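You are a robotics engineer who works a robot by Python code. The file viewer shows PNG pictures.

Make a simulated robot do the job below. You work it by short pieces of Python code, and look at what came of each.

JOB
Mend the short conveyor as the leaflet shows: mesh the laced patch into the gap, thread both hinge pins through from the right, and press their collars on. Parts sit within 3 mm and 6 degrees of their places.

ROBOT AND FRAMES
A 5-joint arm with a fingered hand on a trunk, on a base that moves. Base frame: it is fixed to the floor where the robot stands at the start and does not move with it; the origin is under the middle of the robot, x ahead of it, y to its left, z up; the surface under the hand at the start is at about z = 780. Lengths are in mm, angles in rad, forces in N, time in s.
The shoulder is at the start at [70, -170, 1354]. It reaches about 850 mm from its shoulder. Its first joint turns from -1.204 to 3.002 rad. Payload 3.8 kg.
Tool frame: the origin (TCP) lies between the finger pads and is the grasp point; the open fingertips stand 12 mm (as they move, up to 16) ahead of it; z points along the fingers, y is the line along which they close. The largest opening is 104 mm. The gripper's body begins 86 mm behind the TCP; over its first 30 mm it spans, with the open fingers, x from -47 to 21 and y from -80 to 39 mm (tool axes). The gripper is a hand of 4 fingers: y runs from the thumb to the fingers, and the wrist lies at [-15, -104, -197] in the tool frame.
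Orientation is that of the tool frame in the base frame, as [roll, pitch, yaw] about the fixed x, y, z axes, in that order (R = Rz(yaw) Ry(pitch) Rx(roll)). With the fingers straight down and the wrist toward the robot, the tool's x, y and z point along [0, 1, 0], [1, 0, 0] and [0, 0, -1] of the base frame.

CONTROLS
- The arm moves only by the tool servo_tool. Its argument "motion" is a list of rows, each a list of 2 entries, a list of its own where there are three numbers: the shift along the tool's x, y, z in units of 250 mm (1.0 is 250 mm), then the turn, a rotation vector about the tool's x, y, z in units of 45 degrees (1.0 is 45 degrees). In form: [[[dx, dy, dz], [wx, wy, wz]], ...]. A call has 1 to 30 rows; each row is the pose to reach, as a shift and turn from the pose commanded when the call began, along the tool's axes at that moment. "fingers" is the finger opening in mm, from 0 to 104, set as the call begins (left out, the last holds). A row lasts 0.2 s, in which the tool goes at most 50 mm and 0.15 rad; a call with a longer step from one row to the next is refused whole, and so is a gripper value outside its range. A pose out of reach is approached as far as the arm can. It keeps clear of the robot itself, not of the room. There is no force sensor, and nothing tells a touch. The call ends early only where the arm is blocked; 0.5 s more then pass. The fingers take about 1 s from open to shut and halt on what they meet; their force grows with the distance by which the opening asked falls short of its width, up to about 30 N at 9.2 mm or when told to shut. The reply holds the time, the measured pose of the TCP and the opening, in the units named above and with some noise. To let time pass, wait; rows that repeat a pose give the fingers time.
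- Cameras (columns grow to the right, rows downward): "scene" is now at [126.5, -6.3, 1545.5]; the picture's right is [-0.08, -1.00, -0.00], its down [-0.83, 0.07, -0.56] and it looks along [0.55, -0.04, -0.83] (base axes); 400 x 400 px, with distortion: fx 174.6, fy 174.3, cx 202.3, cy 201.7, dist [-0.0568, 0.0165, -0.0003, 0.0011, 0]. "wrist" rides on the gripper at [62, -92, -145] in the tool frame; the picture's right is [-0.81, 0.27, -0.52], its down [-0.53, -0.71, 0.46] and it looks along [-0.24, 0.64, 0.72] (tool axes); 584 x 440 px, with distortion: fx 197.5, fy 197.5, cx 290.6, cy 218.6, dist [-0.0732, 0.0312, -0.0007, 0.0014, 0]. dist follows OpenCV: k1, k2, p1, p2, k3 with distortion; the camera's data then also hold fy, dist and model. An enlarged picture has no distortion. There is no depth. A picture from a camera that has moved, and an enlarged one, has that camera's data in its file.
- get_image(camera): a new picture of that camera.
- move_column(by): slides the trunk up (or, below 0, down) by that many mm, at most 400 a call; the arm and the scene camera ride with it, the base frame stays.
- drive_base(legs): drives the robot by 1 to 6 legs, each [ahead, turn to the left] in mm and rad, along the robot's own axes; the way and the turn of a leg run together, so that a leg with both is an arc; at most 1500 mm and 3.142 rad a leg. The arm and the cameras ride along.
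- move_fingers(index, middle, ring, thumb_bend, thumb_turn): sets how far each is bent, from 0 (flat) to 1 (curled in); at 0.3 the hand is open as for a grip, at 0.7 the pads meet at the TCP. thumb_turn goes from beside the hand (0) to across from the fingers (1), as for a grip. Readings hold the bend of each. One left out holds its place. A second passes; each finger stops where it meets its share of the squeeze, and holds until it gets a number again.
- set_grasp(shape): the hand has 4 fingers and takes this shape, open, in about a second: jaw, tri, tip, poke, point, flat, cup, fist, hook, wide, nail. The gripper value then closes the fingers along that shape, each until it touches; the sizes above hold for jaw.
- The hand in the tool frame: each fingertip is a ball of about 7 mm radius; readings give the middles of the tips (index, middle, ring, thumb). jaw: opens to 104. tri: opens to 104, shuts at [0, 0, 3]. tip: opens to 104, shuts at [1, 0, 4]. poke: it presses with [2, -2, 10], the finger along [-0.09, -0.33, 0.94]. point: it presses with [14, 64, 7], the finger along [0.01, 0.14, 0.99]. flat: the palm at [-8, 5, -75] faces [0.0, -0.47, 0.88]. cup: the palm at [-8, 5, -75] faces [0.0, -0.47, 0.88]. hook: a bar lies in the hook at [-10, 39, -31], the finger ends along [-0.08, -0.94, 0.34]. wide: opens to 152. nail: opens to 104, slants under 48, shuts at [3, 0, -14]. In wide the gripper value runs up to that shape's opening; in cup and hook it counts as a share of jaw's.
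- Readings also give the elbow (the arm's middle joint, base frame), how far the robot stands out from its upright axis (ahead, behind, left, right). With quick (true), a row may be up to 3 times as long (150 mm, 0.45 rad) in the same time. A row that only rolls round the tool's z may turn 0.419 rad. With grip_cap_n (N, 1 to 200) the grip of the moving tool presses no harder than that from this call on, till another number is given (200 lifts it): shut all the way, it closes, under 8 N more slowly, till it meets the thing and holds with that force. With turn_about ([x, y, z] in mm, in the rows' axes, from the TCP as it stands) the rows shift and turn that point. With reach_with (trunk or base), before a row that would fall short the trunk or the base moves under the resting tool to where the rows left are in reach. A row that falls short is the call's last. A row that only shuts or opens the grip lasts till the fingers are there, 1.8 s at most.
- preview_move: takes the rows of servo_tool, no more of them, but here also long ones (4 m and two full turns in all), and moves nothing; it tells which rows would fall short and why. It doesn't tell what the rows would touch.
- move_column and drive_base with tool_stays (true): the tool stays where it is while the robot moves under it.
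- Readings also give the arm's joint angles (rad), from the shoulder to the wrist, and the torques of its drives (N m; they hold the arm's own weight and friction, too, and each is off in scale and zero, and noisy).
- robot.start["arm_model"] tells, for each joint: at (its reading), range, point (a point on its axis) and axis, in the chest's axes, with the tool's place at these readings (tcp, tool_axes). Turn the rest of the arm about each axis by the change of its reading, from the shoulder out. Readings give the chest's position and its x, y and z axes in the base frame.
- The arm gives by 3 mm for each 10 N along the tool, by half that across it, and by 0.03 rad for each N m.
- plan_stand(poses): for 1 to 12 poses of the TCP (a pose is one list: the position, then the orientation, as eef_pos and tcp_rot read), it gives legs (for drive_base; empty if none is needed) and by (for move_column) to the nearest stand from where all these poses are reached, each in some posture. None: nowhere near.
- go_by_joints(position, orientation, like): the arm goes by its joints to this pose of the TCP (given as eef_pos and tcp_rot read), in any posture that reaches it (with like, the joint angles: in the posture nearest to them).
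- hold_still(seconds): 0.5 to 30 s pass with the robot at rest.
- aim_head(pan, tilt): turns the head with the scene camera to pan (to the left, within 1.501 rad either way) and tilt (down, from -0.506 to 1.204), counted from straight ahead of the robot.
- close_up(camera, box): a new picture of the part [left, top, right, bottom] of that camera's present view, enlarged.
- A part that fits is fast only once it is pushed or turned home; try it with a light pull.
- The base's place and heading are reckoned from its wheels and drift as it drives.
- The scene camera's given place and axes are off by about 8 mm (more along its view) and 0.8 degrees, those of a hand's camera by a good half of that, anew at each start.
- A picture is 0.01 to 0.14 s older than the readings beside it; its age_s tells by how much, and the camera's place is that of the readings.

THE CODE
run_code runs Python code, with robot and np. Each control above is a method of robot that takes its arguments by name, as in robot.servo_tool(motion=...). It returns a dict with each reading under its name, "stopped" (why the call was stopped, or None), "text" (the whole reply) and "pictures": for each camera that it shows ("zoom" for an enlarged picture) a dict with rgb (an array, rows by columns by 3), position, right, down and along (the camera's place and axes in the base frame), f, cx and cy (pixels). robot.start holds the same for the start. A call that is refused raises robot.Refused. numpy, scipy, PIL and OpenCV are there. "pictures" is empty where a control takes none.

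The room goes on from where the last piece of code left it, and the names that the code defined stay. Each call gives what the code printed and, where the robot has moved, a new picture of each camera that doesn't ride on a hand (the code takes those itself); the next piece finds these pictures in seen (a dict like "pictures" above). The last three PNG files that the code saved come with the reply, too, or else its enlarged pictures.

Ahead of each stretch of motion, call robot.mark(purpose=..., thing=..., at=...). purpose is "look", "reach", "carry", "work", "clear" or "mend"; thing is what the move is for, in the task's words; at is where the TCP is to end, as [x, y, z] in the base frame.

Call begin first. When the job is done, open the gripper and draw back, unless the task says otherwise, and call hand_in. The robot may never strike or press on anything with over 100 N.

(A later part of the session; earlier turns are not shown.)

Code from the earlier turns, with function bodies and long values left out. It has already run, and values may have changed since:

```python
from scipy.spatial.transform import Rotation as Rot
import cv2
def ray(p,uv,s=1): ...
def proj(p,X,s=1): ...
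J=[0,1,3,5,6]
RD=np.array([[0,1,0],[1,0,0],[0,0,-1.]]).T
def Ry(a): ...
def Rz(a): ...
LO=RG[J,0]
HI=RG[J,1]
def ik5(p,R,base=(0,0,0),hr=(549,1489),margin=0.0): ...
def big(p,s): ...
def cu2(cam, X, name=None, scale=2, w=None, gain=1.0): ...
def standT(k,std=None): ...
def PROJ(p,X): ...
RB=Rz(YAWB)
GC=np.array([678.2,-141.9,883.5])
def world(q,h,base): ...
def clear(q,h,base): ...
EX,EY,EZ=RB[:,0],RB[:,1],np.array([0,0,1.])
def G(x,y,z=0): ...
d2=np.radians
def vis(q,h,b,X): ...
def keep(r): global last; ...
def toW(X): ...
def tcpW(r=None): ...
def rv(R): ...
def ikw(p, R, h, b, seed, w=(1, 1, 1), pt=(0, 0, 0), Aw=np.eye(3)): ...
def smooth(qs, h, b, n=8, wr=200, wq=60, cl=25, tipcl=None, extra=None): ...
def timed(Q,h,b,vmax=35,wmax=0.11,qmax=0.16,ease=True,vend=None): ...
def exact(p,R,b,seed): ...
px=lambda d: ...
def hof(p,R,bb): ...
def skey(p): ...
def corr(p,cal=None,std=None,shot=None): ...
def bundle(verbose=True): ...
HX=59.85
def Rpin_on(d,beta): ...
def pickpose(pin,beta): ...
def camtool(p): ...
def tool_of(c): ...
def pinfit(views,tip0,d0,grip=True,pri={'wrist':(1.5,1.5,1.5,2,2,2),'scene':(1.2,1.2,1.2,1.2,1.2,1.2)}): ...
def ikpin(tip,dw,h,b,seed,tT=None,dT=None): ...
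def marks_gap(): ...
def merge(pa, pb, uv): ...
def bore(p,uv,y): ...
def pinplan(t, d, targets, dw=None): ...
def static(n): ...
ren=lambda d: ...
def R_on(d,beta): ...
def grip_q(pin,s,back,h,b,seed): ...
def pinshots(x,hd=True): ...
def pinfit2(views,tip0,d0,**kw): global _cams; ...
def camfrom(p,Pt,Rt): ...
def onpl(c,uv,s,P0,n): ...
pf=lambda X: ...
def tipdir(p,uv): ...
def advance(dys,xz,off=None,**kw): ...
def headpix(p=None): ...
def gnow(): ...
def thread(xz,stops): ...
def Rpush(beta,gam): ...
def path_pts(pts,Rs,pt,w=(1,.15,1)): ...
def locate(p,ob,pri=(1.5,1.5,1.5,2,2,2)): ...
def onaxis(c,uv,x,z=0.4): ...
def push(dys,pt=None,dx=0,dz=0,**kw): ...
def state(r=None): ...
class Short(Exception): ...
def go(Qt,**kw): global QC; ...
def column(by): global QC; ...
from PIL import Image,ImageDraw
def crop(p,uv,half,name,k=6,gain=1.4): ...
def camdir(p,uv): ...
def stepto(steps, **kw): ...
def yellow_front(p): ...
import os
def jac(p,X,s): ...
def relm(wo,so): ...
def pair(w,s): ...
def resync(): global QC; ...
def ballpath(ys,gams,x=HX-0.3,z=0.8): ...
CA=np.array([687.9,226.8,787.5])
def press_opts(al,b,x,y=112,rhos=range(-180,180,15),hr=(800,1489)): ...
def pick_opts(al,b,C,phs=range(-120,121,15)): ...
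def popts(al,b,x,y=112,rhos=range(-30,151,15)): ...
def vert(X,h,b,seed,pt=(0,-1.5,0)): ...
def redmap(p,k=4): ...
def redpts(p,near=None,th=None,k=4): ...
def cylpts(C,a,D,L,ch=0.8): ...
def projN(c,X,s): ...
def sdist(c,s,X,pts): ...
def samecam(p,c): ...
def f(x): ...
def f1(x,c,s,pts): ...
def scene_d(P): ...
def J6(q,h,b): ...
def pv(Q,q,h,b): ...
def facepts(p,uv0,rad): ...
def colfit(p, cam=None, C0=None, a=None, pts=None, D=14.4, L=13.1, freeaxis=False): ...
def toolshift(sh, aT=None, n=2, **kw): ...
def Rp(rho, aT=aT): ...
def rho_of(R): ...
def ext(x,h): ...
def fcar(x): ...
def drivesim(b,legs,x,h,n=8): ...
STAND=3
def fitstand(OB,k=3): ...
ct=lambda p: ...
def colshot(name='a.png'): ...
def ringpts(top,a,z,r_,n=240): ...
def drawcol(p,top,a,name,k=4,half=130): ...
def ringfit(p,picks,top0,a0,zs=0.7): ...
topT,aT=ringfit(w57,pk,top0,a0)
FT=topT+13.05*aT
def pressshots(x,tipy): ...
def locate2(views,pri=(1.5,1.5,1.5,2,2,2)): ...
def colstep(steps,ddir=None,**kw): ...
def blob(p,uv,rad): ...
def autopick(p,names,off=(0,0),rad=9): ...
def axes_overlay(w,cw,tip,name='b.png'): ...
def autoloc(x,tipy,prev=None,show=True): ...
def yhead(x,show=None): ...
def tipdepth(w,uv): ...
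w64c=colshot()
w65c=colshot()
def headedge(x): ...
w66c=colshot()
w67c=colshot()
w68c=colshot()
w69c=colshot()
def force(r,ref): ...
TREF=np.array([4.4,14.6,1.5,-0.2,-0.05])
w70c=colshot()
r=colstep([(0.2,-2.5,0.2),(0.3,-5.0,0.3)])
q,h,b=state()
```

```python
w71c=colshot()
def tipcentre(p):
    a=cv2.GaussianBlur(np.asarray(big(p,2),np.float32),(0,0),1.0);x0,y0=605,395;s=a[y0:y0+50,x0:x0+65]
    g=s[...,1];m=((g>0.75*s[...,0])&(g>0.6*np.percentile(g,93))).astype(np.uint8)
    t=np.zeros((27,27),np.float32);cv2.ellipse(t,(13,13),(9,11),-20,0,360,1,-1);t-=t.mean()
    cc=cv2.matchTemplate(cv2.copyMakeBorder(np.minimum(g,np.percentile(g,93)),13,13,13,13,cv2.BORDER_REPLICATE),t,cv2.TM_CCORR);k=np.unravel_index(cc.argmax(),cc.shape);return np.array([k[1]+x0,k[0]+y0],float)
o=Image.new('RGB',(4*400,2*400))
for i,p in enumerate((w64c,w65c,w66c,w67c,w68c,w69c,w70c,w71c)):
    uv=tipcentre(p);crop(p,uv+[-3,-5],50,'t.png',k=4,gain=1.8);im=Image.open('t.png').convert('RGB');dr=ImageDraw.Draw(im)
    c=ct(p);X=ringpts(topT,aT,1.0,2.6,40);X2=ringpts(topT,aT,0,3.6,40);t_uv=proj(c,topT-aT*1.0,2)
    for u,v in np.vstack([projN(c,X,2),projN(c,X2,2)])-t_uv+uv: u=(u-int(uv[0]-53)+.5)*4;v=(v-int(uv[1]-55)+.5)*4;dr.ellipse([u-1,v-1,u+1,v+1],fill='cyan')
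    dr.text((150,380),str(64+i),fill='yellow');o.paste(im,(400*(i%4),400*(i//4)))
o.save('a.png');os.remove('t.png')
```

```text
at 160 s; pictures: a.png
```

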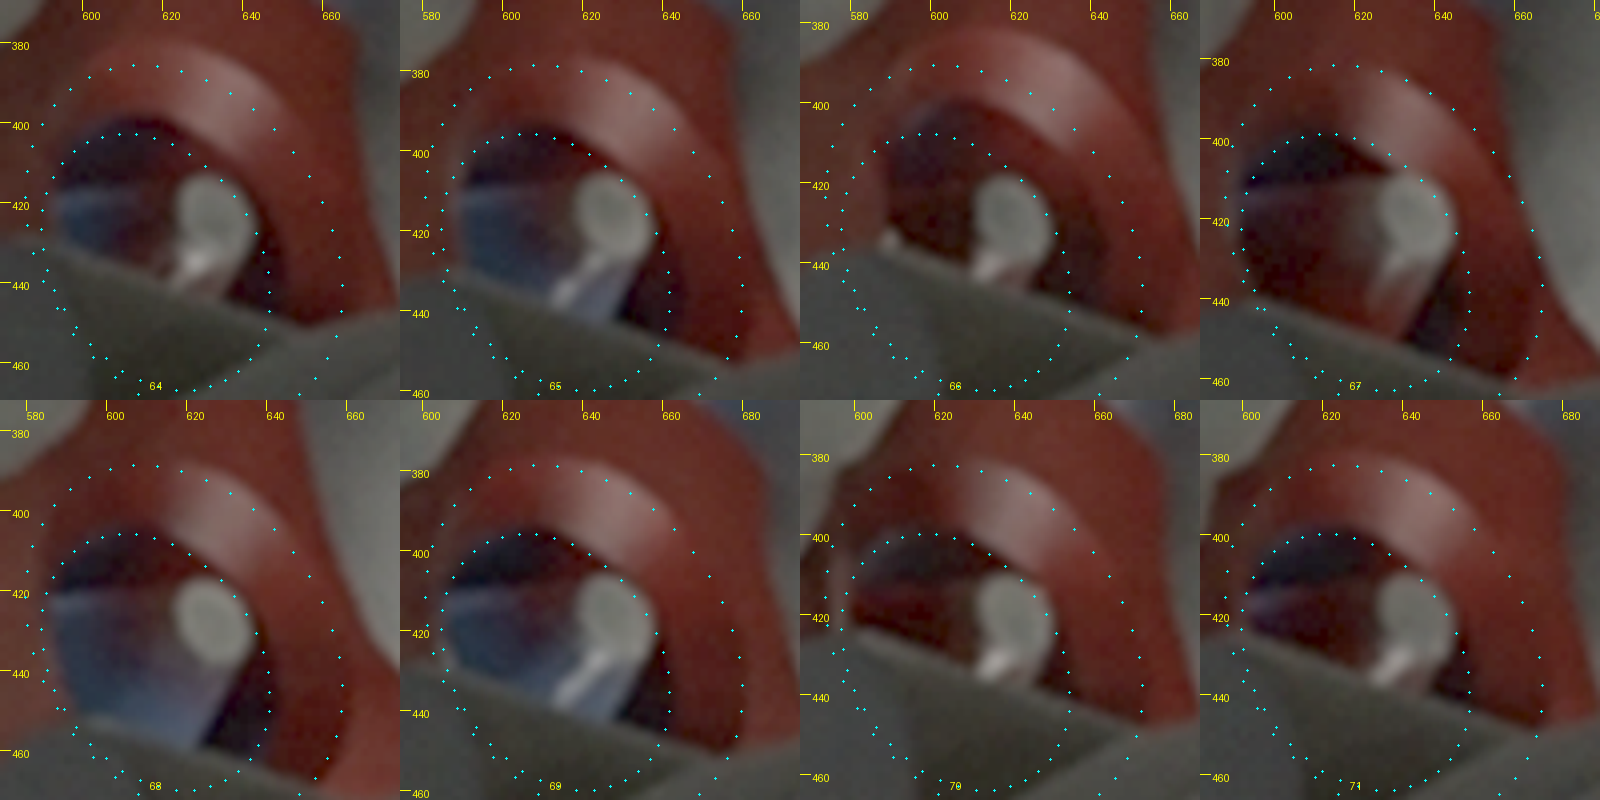

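```python
import inspect
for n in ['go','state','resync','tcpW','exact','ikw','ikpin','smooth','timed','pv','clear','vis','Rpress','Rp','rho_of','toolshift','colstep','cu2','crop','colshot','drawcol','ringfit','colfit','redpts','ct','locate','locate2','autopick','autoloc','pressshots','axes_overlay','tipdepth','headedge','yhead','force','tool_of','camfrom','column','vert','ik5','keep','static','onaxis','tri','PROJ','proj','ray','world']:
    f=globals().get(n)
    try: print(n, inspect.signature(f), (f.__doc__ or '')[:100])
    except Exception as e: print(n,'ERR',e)
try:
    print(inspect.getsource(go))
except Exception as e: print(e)
print(state())
```

```text
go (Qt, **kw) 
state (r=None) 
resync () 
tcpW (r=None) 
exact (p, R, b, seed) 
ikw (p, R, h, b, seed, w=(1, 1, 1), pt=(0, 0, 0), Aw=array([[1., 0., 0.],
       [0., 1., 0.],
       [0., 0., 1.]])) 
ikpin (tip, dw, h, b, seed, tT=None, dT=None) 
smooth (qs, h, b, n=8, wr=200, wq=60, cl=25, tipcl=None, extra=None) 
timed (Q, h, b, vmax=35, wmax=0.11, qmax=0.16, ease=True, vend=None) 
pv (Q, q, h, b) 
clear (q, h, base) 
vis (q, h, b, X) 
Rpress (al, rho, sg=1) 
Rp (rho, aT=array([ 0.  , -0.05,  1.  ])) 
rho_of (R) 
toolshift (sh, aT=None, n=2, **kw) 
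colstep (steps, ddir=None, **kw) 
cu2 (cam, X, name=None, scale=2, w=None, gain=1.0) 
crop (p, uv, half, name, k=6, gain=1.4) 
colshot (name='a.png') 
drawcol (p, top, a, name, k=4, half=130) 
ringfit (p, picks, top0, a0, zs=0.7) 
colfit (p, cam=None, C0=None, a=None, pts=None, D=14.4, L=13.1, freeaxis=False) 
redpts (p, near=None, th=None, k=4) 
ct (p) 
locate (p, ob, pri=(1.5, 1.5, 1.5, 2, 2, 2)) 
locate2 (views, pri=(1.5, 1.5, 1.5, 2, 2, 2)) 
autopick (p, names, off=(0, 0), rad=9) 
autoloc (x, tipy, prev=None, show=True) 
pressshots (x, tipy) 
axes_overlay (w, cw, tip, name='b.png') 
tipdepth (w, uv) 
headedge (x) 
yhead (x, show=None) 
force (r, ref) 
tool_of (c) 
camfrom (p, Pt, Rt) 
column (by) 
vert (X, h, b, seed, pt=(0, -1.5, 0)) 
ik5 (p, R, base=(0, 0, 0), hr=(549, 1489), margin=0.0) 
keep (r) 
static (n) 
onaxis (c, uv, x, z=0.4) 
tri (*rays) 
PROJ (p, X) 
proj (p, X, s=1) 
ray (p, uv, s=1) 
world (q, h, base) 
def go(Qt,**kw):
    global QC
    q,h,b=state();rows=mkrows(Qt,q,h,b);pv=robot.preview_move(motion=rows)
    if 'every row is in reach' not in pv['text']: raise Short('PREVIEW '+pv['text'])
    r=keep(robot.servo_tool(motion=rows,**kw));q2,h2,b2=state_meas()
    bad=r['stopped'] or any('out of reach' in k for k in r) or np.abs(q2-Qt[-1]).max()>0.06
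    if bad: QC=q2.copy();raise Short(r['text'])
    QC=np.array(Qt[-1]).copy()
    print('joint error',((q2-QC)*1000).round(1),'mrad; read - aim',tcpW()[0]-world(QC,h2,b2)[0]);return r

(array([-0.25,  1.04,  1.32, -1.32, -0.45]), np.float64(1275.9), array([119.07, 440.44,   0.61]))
at 160 s; pictures: none, as the robot has not moved
```

```python
p=robot.get_image(camera='scene')['pictures']['scene'];Image.fromarray(p['rgb']).resize((1000,1000),Image.BICUBIC).save('a.png')
q,h,b=state();print(CA, vis(q,h,b,CA))
z=cu2('scene',CA,'b.png',2.3,w=70,gain=1.25);print(PROJ(z,CA))
for ph in range(-180,180,10):
    Rg=Rz(d2(ph))@Ry(d2(-3))@RD
    so=ik5(np.array([687.9,226.8,793.3]),Rg,b,(900,1489))
    for s in so: print(ph,s[0].round(2),round(s[1],1),np.round(clear(s[0],s[1],b)))
```

```text
[687.9 226.8 787.5] [14, 92, 92, 37]
[495.51 553.58]
-140 [ 0.77  0.51  0.04 -1.49  2.56] 1366.4 [ 41.  73. 243.]
-130 [ 0.56  0.49  0.39 -1.59  2.48] 1384.7 [ 44.  87. 210.]
-120 [ 0.37  0.5   0.78 -1.74  2.38] 1369.9 [ 44. 103. 185.]
-110 [ 0.23  0.54  1.1  -1.86  2.26] 1335.8 [ 44. 120. 176.]
-100 [ 0.14  0.58  1.33 -1.92  2.14] 1305.1 [ 44. 136. 176.]
-90 [ 0.06  0.62  1.48 -1.91  2.02] 1286.6 [ 44. 129. 179.]
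-80 [-0.01  0.65  1.58 -1.85  1.92] 1279.9 [ 44. 126. 182.]
-70 [-0.09  0.67  1.65 -1.75  1.83] 1281.6 [ 44. 126. 184.]
-60 [-0.16  0.7   1.69 -1.62  1.74] 1288.7 [ 44. 124. 187.]
-50 [-0.23  0.72  1.7  -1.47  1.65] 1299.2 [ 44. 121. 190.]
-40 [-0.29  0.74  1.69 -1.3   1.56] 1312.3 [ 44. 119. 193.]
-30 [-0.34  0.74  1.66 -1.12  1.46] 1328.5 [ 44. 119. 194.]
-20 [-0.36  0.73  1.57 -0.91  1.33] 1352.1 [ 43. 119. 191.]
-10 [-0.31  0.65  1.35 -0.62  1.12] 1400.7 [ 41. 119. 171.]
0 [-0.96  1.55  1.89 -0.7   2.04] 1239.8 [ 41. 119. 299.]
10 [-0.88  1.42  1.81 -0.52  1.76] 1253.3 [ 41. 119. 300.]
20 [-0.86  1.39  1.74 -0.34  1.58] 1261.1 [ 43. 119. 300.]
30 [-0.87  1.4   1.67 -0.15  1.46] 1262.1 [ 44. 119. 301.]
40 [-0.88  1.44  1.61  0.02  1.37] 1257.7 [ 44. 119. 304.]
50 [-0.9   1.49  1.54  0.2   1.28] 1249.5 [ 44. 118. 307.]
60 [-0.93  1.55  1.49  0.36  1.2 ] 1238.3 [ 44. 111. 310.]
70 [-0.95  1.61  1.43  0.52  1.12] 1225.0 [ 44. 110. 313.]
80 [-0.98  1.68  1.37  0.68  1.03] 1210.4 [ 44. 112. 315.]
90 [-1.01  1.75  1.31  0.82  0.94] 1195.5 [ 44. 108. 317.]
100 [-1.05  1.82  1.26  0.96  0.85] 1181.4 [ 44. 105. 318.]
110 [-1.1   1.89  1.2   1.08  0.74] 1169.6 [ 44.  89. 318.]
120 [-1.15  1.96  1.15  1.19  0.63] 1161.8 [ 44.  75. 318.]
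at 160 s; pictures: a.png, b.png
```

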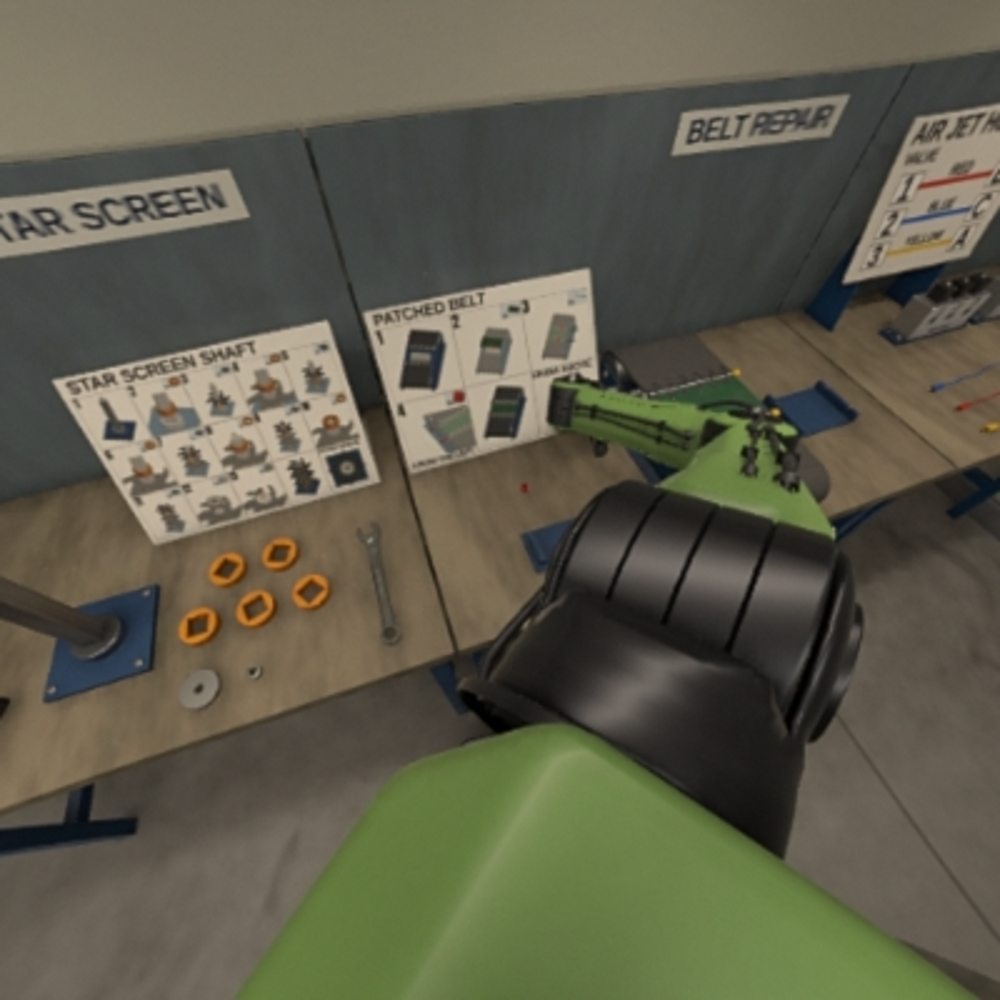

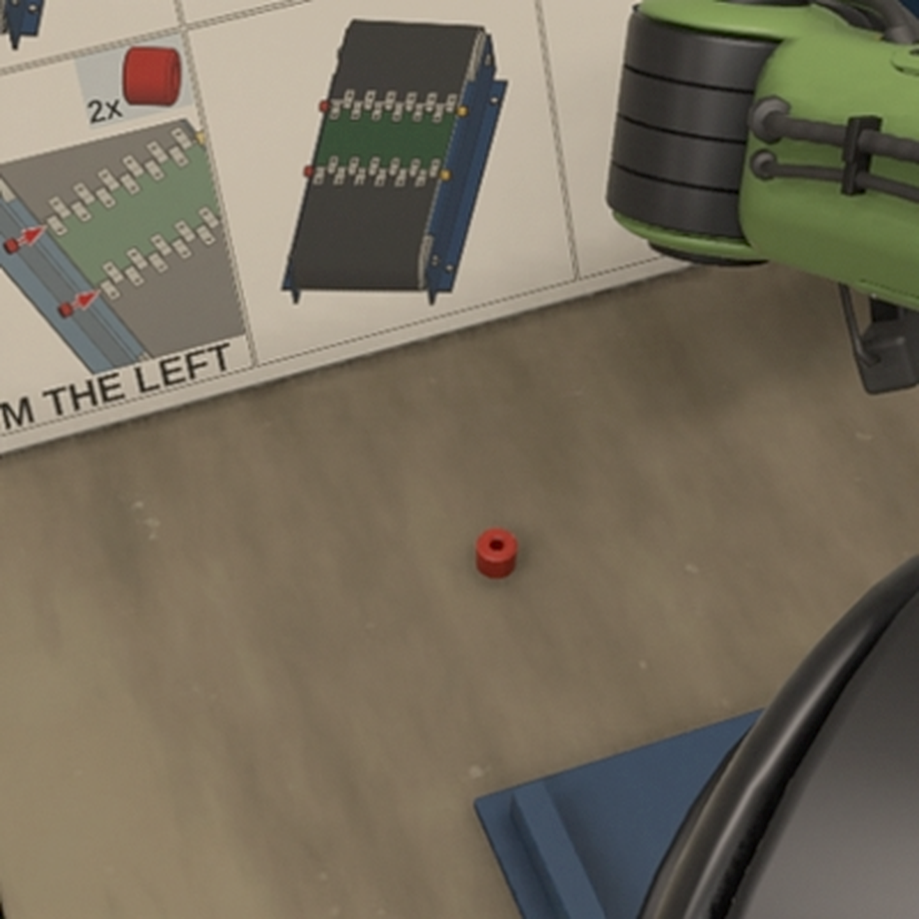

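```python
q,h,b=state();P,R=world(q,h,b)[:2]
print('now',(P-GC)@RB,rho_of(R),FT,aT,topT)
for rho in (35,40,45,50,55,60):
    for y in (140,116,100):
        Rr=Rp(rho,np.array([0,-0.04,1])/np.hypot(1,.04));X=G(-HX,y,0)-Rr@FT
        s=exact(X,Rr,b,np.array([-0.54,0.95,1.5,-1.39,-0.35]));print(rho,y,s[0].round(2),round(s[1],1),np.round(clear(s[0],s[1],b)),vis(s[0],s[1],b,G(-HX,-106,1)))
Rg=Rz(d2(-40))@Ry(d2(-3))@RD
for hh in (1300,1313,1325):
    sd=np.array([-0.29,0.74,1.69,-1.3,1.56])
    for dz in (0,10,20,35,50,70):
        aa=Rg.T@(-EZ)
        sd,e,be=ikpin(np.array([687.9,226.8,793.3+dz]),-EZ,hh,b,sd,np.zeros(3),aa);Pp,Rr=world(sd,hh,b)[:2]
        print(hh,dz,sd.round(2),'e %.2f'%e,'phi %.0f'%np.degrees(np.arctan2(Rr[1,1],Rr[0,1])),(Rr@aa).round(3),np.round(clear(sd,hh,b)))
```

```text
now [ 58.69 113.77   0.77] 50.06200872796736 [ 0.38  2.55 12.22] [ 0.   -0.04  1.  ] [ 0.35  3.1  -0.82]
35 140 [-0.87  1.29  1.91 -1.66  0.34] 1249.6 [ 58. 101. 271.] [-62, -45, 182, 56]
35 116 [-0.92  1.3   1.84 -1.58  0.4 ] 1260.7 [ 42. 101. 280.] [-65, -44, 166, 54]
35 100 [-0.96  1.31  1.8  -1.52  0.43] 1266.7 [ 26. 101. 286.] [-63, -40, 155, 54]
40 140 [-0.79  1.22  1.87 -1.63  0.19] 1263.4 [ 56. 108. 270.] [-52, -40, 183, 54]
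40 116 [-0.84  1.23  1.8  -1.54  0.24] 1274.6 [ 42. 108. 278.] [-53, -49, 167, 53]
40 100 [-0.87  1.24  1.76 -1.49  0.27] 1280.7 [ 26. 108. 282.] [-55, -50, 156, 52]
45 140 [-0.72  1.14  1.82 -1.6   0.04] 1278.5 [ 55. 114. 267.] [-39, -26, 185, 53]
45 116 [-0.76  1.15  1.75 -1.51  0.08] 1290.1 [ 42. 114. 272.] [-41, -33, 168, 51]
45 100 [-0.78  1.16  1.7  -1.46  0.1 ] 1296.4 [ 26. 114. 275.] [-42, -37, 157, 51]
50 140 [-0.65  1.07  1.77 -1.58 -0.1 ] 1294.6 [ 54. 120. 260.] [-26, -11, 187, 51]
50 116 [-0.68  1.08  1.69 -1.49 -0.07] 1306.7 [ 42. 120. 264.] [-29, -18, 170, 49]
50 100 [-0.7   1.08  1.64 -1.43 -0.06] 1313.5 [ 26. 120. 264.] [-30, -21, 159, 49]
55 140 [-0.58  1.01  1.7  -1.56 -0.24] 1311.4 [ 53. 125. 252.] [-15, 0, 189, 49]
55 116 [-0.6   1.01  1.62 -1.47 -0.22] 1324.1 [ 42. 125. 252.] [-18, -4, 172, 48]
55 100 [-0.62  1.01  1.57 -1.41 -0.21] 1331.3 [ 27. 125. 253.] [-20, -7, 160, 47]
60 140 [-0.51  0.95  1.63 -1.54 -0.37] 1328.1 [ 53. 129. 240.] [-3, 12, 191, 47]
60 116 [-0.53  0.95  1.55 -1.45 -0.36] 1341.5 [ 42. 129. 241.] [-8, 7, 174, 46]
60 100 [-0.54  0.95  1.49 -1.39 -0.35] 1349.1 [ 27. 129. 241.] [-10, 5, 162, 45]
1300 0 [-0.23  0.72  1.7  -1.46  1.65] e 0.00 phi -49 [ 0. -0. -1.] [ 44. 120. 190.]
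1300 10 [-0.17  0.7   1.69 -1.6   1.73] e 0.00 phi -59 [ 0. -0. -1.] [ 54. 133. 187.]
1300 20 [-0.05  0.66  1.63 -1.8   1.87] e 0.00 phi -74 [ 0. -0. -1.] [ 64. 145. 183.]
1300 35 [-0.01  0.66  1.63 -1.89  1.91] e 3.96 phi -80 [ 0.   -0.01 -1.  ] [ 77. 156. 185.]
1300 50 [ 0.01  0.67  1.65 -1.95  1.92] e 7.82 phi -82 [ 0.   -0.02 -1.  ] [ 87. 166. 188.]
1300 70 [ 0.01  0.69  1.71 -1.99  1.89] e 12.91 phi -79 [ 0.01 -0.04 -1.  ] [103. 176. 193.]
1313 0 [-0.29  0.74  1.69 -1.29  1.56] e 0.00 phi -39 [-0.  0. -1.] [ 44. 119. 193.]
1313 10 [-0.25  0.72  1.7  -1.42  1.62] e 0.00 phi -47 [ 0. -0. -1.] [ 54. 130. 191.]
1313 20 [-0.19  0.71  1.7  -1.56  1.7 ] e 0.00 phi -56 [ 0. -0. -1.] [ 64. 142. 188.]
1313 35 [-0.03  0.66  1.61 -1.83  1.9 ] e 0.45 phi -78 [ 0. -0. -1.] [ 78. 160. 182.]
1313 50 [-0.01  0.66  1.63 -1.9   1.91] e 4.49 phi -80 [ 0.   -0.01 -1.  ] [ 88. 171. 185.]
1313 70 [ 0.02  0.67  1.65 -1.98  1.93] e 9.54 phi -82 [ 0.   -0.03 -1.  ] [103. 183. 190.]
1325 0 [-0.33  0.74  1.67 -1.16  1.48] e 0.00 phi -32 [-0.  0. -1.] [ 44. 119. 194.]
1325 10 [-0.3   0.74  1.69 -1.27  1.54] e 0.00 phi -38 [ 0. -0. -1.] [ 54. 129. 193.]
1325 20 [-0.26  0.73  1.7  -1.39  1.61] e 0.00 phi -45 [ 0. -0. -1.] [ 63. 140. 191.]
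1325 35 [-0.17  0.7   1.69 -1.6   1.73] e 0.00 phi -59 [ 0. -0. -1.] [ 78. 158. 187.]
1325 50 [-0.03  0.66  1.61 -1.85  1.9 ] e 1.27 phi -78 [ 0. -0. -1.] [ 89. 174. 183.]
1325 70 [ 0.    0.67  1.64 -1.93  1.92] e 6.56 phi -81 [ 0.   -0.02 -1.  ] [104. 188. 187.]
at 160 s; pictures: none, as the robot has not moved
```

```python
q,h,b=state();P,R=world(q,h,b)[:2];X0=P+R@FT;a0=R@aT
back=[];sd=q
for d_ in (3,10,20,32):
    sd,e,_=ikpin(X0+EY*d_,a0,h,b,sd,FT,aT);back.append(sd)
PG=np.array([687.9,226.8,793.3]);Rg=Rz(d2(-76))@Ry(d2(-3))@RD
qg,e,er=ikw(PG,Rg,h,b,np.array([-0.01,0.65,1.58,-1.85,1.92]),w=(1,1,0.05));print(qg,e,er)
qh,e,er=ikw(PG+[0,0,42],Rg,h,b,qg,w=(1,1,0.3));print(qh,e,er,LO,HI)
Q=smooth([back[-1],qh],h,b,n=10,cl=40)
Qall=np.vstack([q,back[:-1],Q]);Wd=[world(x,h,b) for x in Qall]
for x,w_ in zip(Qall,Wd): print(x.round(2),((w_[0]-GC)@RB).round(),np.round(clear(x,h,b)))
T=timed(np.vstack([back[1:-1],Q]),h,b,vmax=35,wmax=0.135,qmax=0.2);Qt=np.vstack([q,back[0],back[1],T]);print(len(Qt),pv(Qt,q,h,b))
```

```text
[-0.04  0.66  1.62 -1.83  1.89] 0.000902609236115024 [-0.23 -0.05 -0.65]
[-0.03  0.71  1.73 -1.97  1.87] 0.011526456971234741 [-2.79 -0.52 -1.14] [-1.15 -0.4   0.03 -2.01 -3.  ] [2.97 2.57 2.51 2.01 3.  ]
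[-0.25  1.04  1.32 -1.32 -0.45] [ 59. 114.   1.] [ 29. 137. 260.]
[-0.24  1.03  1.32 -1.33 -0.47] [ 59. 117.   1.] [ 32. 138. 259.]
[-0.22  1.02  1.33 -1.35 -0.5 ] [ 59. 124.   1.] [ 38. 140. 258.]
[-0.19  1.    1.33 -1.39 -0.56] [ 59. 134.   1.] [ 48. 141. 255.]
[-0.14  0.98  1.33 -1.43 -0.63] [ 59. 146.   1.] [ 53. 138. 251.]
[-0.1   0.96  1.36 -1.5  -0.43] [ 52. 165.  -3.] [ 54. 137. 249.]
[-0.07  0.94  1.38 -1.56 -0.22] [ 46. 185.  -7.] [ 57. 138. 246.]
[-0.05  0.92  1.41 -1.62 -0.  ] [ 40. 204. -12.] [ 62. 140. 243.]
[-0.03  0.9   1.44 -1.68  0.22] [ 35. 225. -17.] [ 64. 142. 240.]
[-0.01  0.88  1.47 -1.73  0.44] [ 30. 245. -22.] [ 69. 146. 237.]
[-0.    0.86  1.5  -1.79  0.67] [ 26. 266. -27.] [ 76. 152. 232.]
[ 0.    0.83  1.54 -1.84  0.91] [ 21. 287. -33.] [ 85. 158. 227.]
[ 0.    0.81  1.59 -1.88  1.14] [ 17. 308. -38.] [ 93. 163. 221.]
[-0.    0.78  1.63 -1.92  1.38] [ 13. 329. -43.] [ 91. 161. 214.]
[-0.01  0.74  1.68 -1.95  1.63] [  8. 350. -48.] [ 87. 158. 205.]
[-0.03  0.71  1.73 -1.97  1.87] [  4. 370. -53.] [ 84. 153. 195.]
25 every row is in reach
at 160 s; pictures: scene
```

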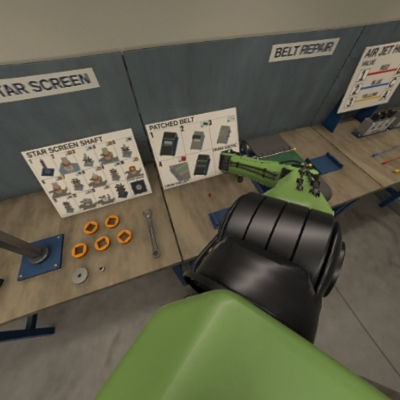

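```python
robot.mark(purpose='clear',thing='collar on the far hinge pin',at=[float(v) for v in toB(world(back[-1],h,b)[0])] if 'toB' in globals() else None) if False else None
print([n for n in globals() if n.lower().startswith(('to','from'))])
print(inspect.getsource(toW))
```

```text
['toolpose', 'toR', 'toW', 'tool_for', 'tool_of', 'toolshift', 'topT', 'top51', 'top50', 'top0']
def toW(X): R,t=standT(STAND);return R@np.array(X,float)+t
at 160 s; pictures: none, as the robot has not moved
```

```python
def atB(X):
    R_,t_=standT(STAND);return [round(float(v),1) for v in R_.T@(np.array(X,float)-t_)]
print(atB(tcpW()[0]),last['eef_pos'])
robot.mark(purpose='clear',thing='collar on the far hinge pin',at=atB(world(back[-1],h,b)[0]))
r=go(np.vstack([q,back]),fingers=28)
print({k:v for k,v in r.items() if 'tip' in k or 'finger' in k})
w=cu2('wrist',G(HX,105,0),'a.png',2,w=97,gain=1.35)
print(headedge(HX))
s=cu2('scene',G(0,0,1),'b.png',2.3,w=90,gain=1.25)
```

```text
[702.5, -29.9, 888.8] [702.5, -29.9, 888.8]
stopped None t 162.0 eef [703.6, 1.4, 889.5] [-1.619, 0.583, 3.129] gap 30.5 q [-0.152, 0.981, 0.0, 1.344, 0.0, -1.435, -0.623] base [81.1, 429.4, 0.623] chest [79.8, 429.1, 1276.2]
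joint error [-8.5  3.8  9.7 -2.2  8.3] mrad; read - aim [-1.42  0.48  0.26]
{'finger_gap': 30.5, 'fingertips': [[8.2, 21.3, 3.8], [-8.2, 21.3, 3.2], [-25.5, -7.5, -55.8], [0.0, -22.8, 2.4]]}
(-101.63, 6)
at 162 s; pictures: scene, a.png, b.png
```

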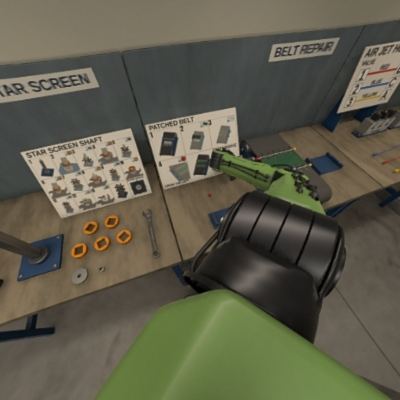

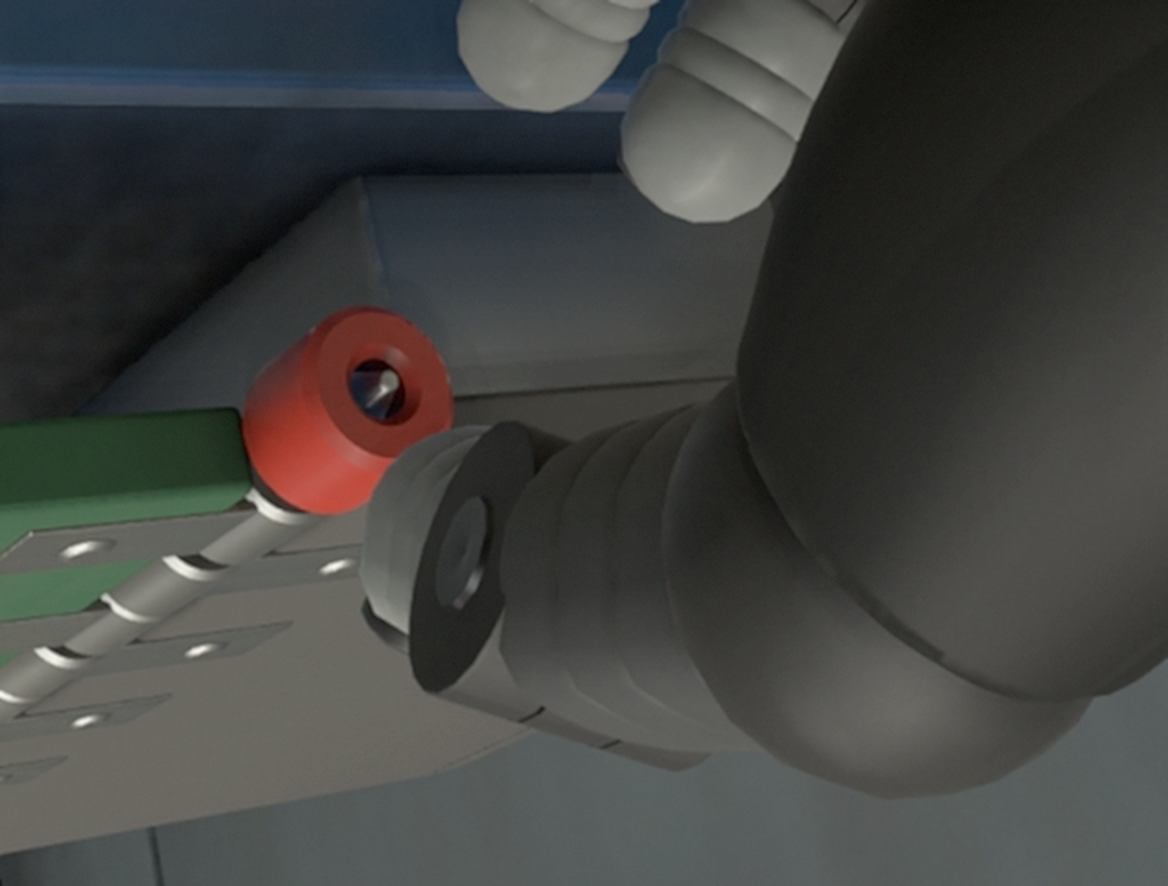

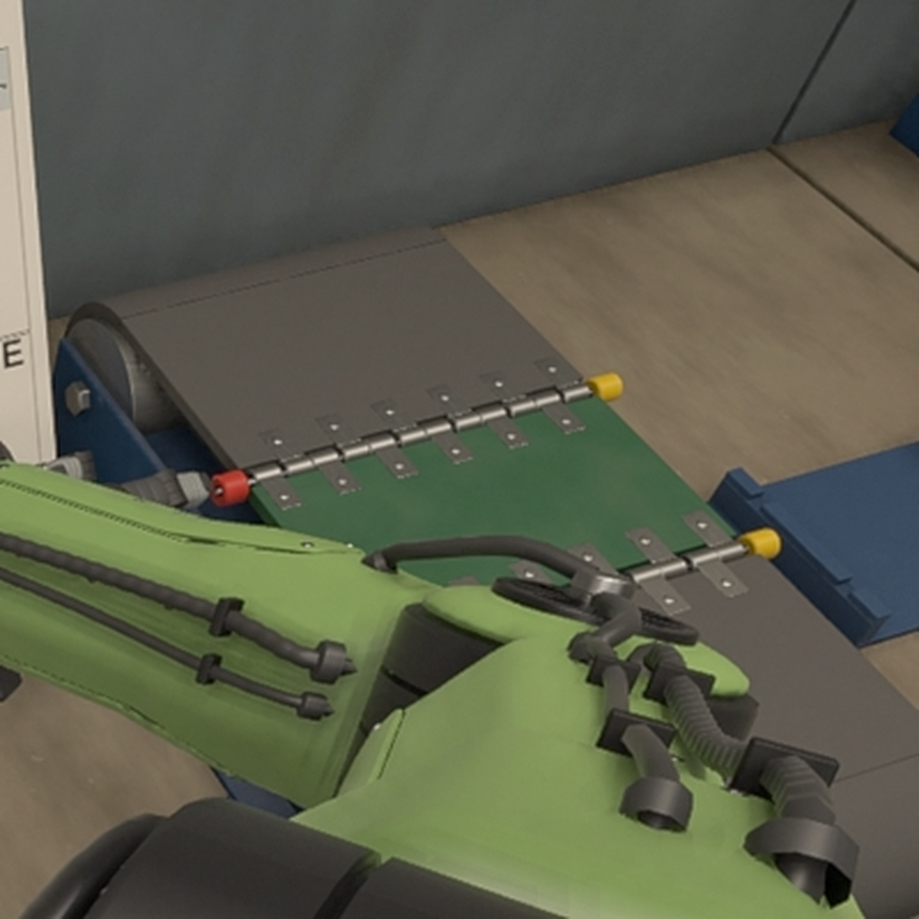

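```python
q,h,b=state();print(q,h,b)
Q=smooth([q,qh],h,b,n=10,cl=40);T=timed(Q,h,b,vmax=35,wmax=0.135,qmax=0.2);print(len(T),pv(T,q,h,b))
robot.mark(purpose='reach',thing='second collar',at=atB(PG))
r=go(T,fingers=34)
w=cu2('wrist',CA,'a.png',2,w=97,gain=1.35);P,R=tcpW()
print('expected in tool',R.T@(CA-[0,0,1]-P))
s=cu2('scene',CA,'b.png',2.3,w=70,gain=1.25);print(PROJ(s,CA))
```

```text
[-0.14  0.98  1.33 -1.43 -0.63] 1276.2 [119.24 438.74   0.61]
21 every row is in reach
stopped None t 166.8 eef [652.2, 226.7, 837.0] [3.038, 0.005, 0.246] gap 35.3 q [-0.028, 0.707, 0.0, 1.731, 0.0, -1.969, 1.869] base [81.1, 429.4, 0.623] chest [79.9, 429.4, 1276.2]
joint error [-2.7  1.6  4.  -2.6 -4.6] mrad; read - aim [-0.35  0.47  1.41]
expected in tool [ 0.79 -6.5  50.09]
[493.9  553.73]
at 167 s; pictures: scene, a.png, b.png
```

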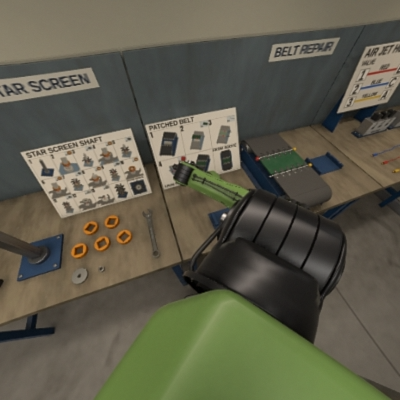

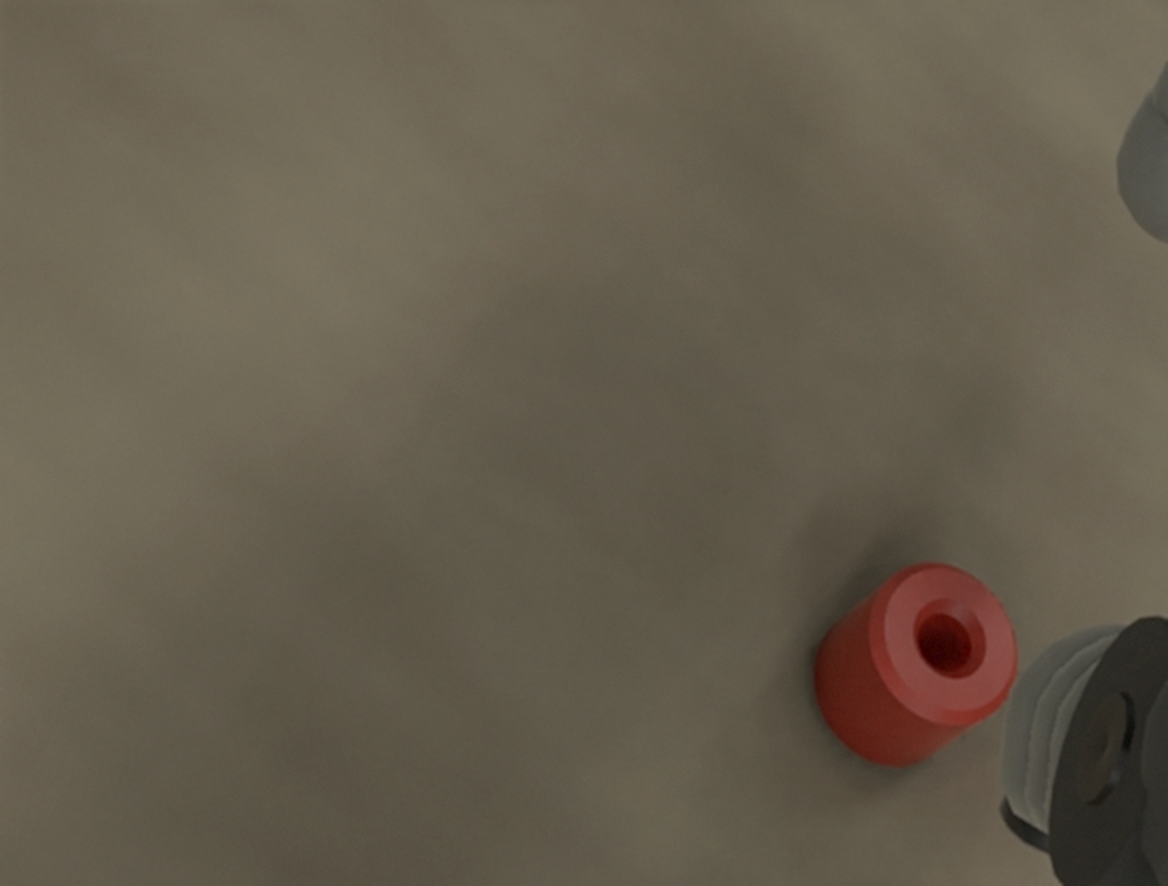

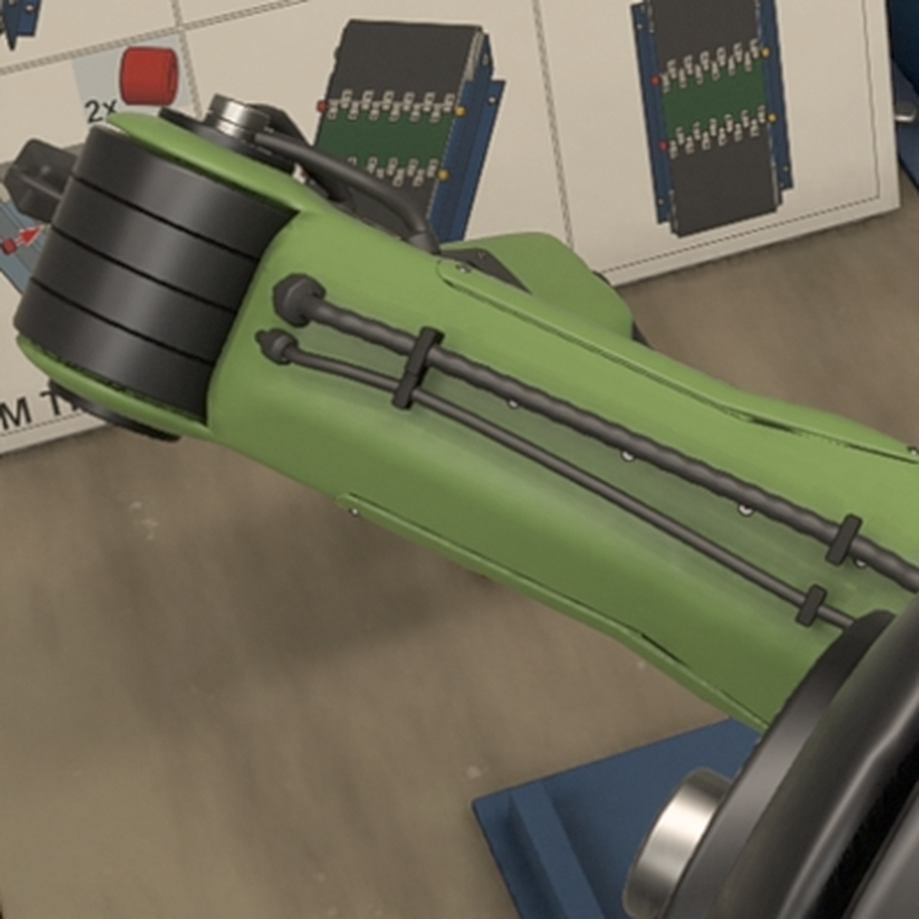

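```python
P,R=tcpW();aa=R.T@(-EZ)
print(PROJ(w,CA),w['cx'],w['cy'],w['f'])
Cc,_=colfit(w,C0=np.array([-5,-20,50.]),a=aa)
print('world',P+R@Cc)
o,d_=ray(ct(w),(949,638),2);o=P+R@o;d_=R@d_;print('top ray at z=793',o+d_*(793-o[2])/d_[2])
p=robot.get_image(camera='wrist')['pictures']['wrist'];Image.fromarray(p['rgb']).resize((1168,880),Image.BICUBIC).save('a.png')
```

```text
[907.2  683.34] 593.4 23.2 1156.4
collar in tool [ 2.61 -5.54 46.47] axis [ 0.01 -0.1   0.99] inliers 179/183 rms 0.88
world [689.82 226.65 790.2 ]
top ray at z=793 [689.14 224.12 793.  ]
at 167 s; pictures: a.png
```

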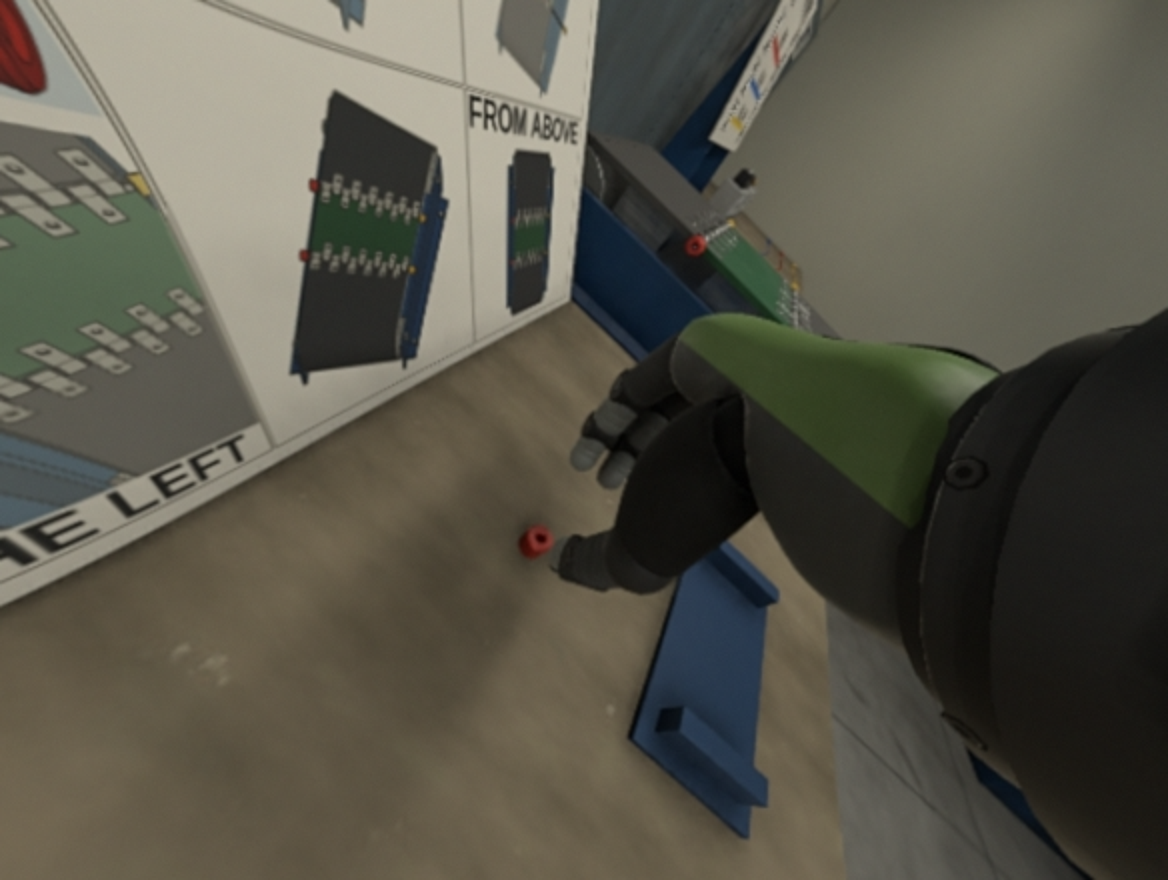

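```python
q,h,b=state();CAm=np.array([689.3,224.9,786.5]);ptc=np.array([0,1.5,6.7])
qg,e,er=ikw(CAm,Rg,h,b,qg,w=(1,1,0.1),pt=ptc);Pg,Rgg=world(qg,h,b)[:2];print(qg,e,er,Pg)
P,R=world(q,h,b)[:2];Qs=[];sd=q
for f in (0.2,0.5,0.78,0.94,1.0):
    Rf=Rot.from_rotvec(rv(Rgg@R.T)*f).as_matrix()@R;fx=min(1,f*1.6)
    Xf=np.r_[P[:2]+(Pg-P)[:2]*fx,P[2]+(Pg-P)[2]*f];sd,e,er=ikw(Xf,Rf,h,b,sd);Qs.append(sd);print(sd,e,er)
robot.mark(purpose='reach',thing='second collar',at=atB(Pg))
r=go(np.array(Qs));print(r['fingertips'])
p=colshot();P,R=tcpW();aa=R.T@(-EZ);Cc,_=colfit(p,C0=ptc,a=aa);print(aa,P)
drawcol(p,Cc-aa*6.55,aa,'b.png')
```

```text
[-0.04  0.66  1.62 -1.82  1.88] 4.1107699112328675e-05 [-0.01 -0.   -0.01] [688.85 226.7  793.11]
[-0.03  0.7   1.71 -1.94  1.87] 5.9764517849010634e-05 [0.01 0.   0.  ]
[-0.03  0.68  1.68 -1.9   1.88] 0.00018406359045914416 [0.05 0.01 0.  ]
[-0.04  0.67  1.65 -1.85  1.88] 0.0001322104311578785 [0.03 0.01 0.  ]
[-0.04  0.66  1.63 -1.83  1.88] 3.294967349884968e-05 [0.01 0.   0.  ]
[-0.04  0.66  1.62 -1.82  1.88] 6.281046671402999e-11 [-0.  0. -0.]
stopped None t 168.1 eef [653.6, 227.9, 793.6] [3.088, -0.001, 0.26] gap 35.3 q [-0.038, 0.661, 0.0, 1.623, 0.0, -1.826, 1.88] base [81.1, 429.4, 0.623] chest [79.8, 429.4, 1276.2]
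joint error [-0.1  0.7  0.7 -3.5  2.5] mrad; read - aim [ 0.33 -0.09  0.49]
[[8.3, 23.5, 3.9], [-9.7, 24.6, 4.2], [-25.5, -7.5, -55.8], [0.7, -24.7, 2.9]]
collar in tool [ 1.05 -0.06  4.87] axis [-0.   -0.05  1.  ] inliers 202/213 rms 1.00
[-0.   -0.05  1.  ] [689.08 226.6  793.6 ]
at 168 s; pictures: scene, b.png
```

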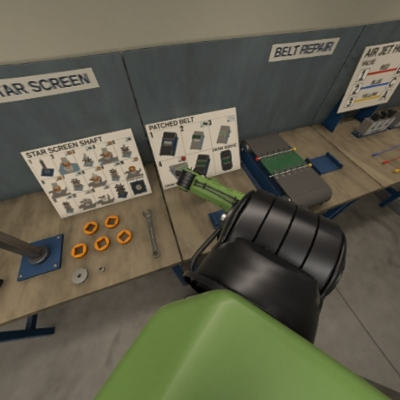

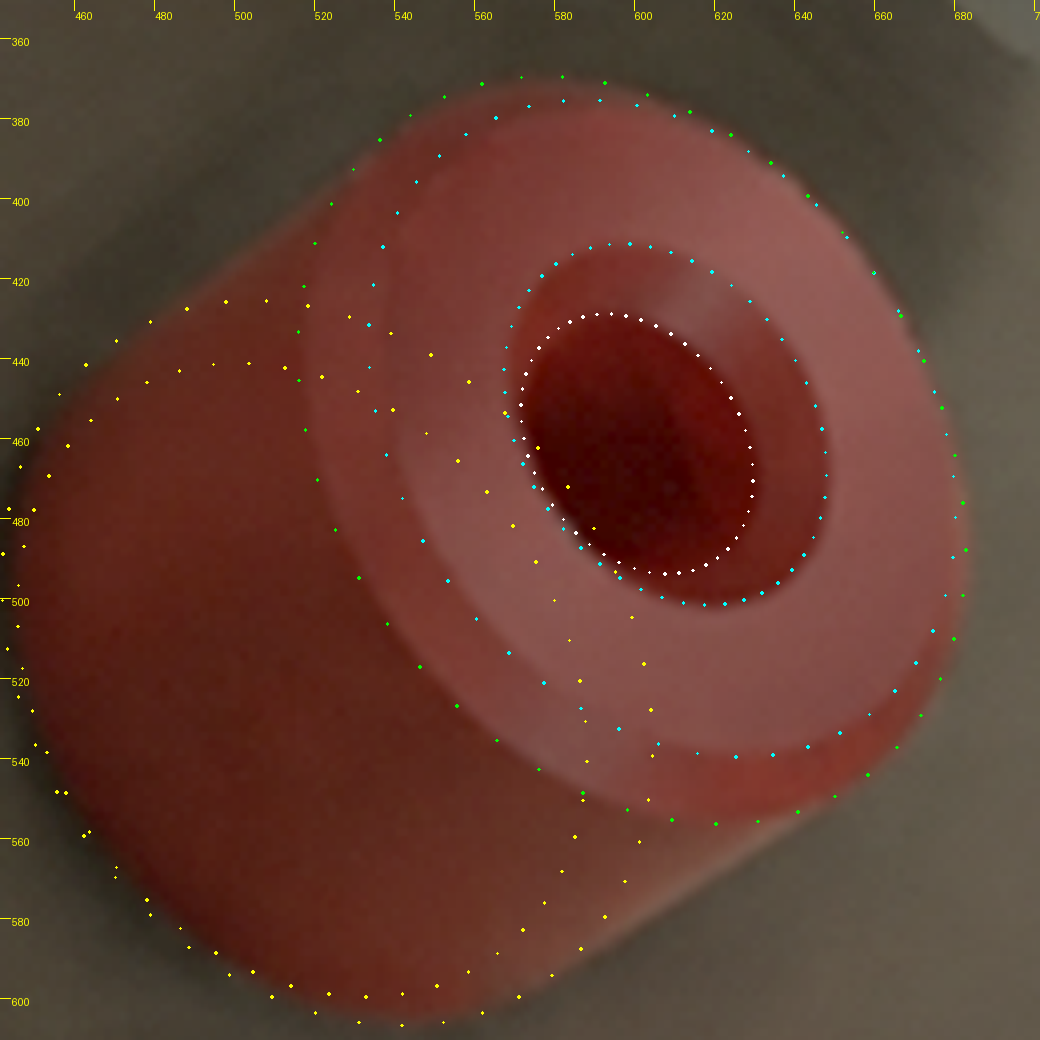

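```python
Z0=[[0,0,0],[0,0,0]]
r=keep(robot.servo_tool(motion=[Z0],fingers=0,grip_cap_n=7.5));print(r['fingertips'])
p=colshot();P,R=tcpW();aa=R.T@(-EZ)
drawcol(p,Cc-aa*6.55,aa,'b.png');pc0=p
```

```text
stopped None t 169.8 eef [653.8, 228.1, 793.9] [3.088, -0.001, 0.26] gap 8.0 q [-0.038, 0.661, 0.0, 1.625, 0.0, -1.826, 1.88] base [81.1, 429.4, 0.623] chest [79.9, 429.5, 1276.2]
[[9.4, 7.7, 3.7], [-8.4, 8.2, 3.6], [-25.5, -7.5, -55.8], [0.5, -15.1, 3.0]]
at 170 s; pictures: scene, b.png
```

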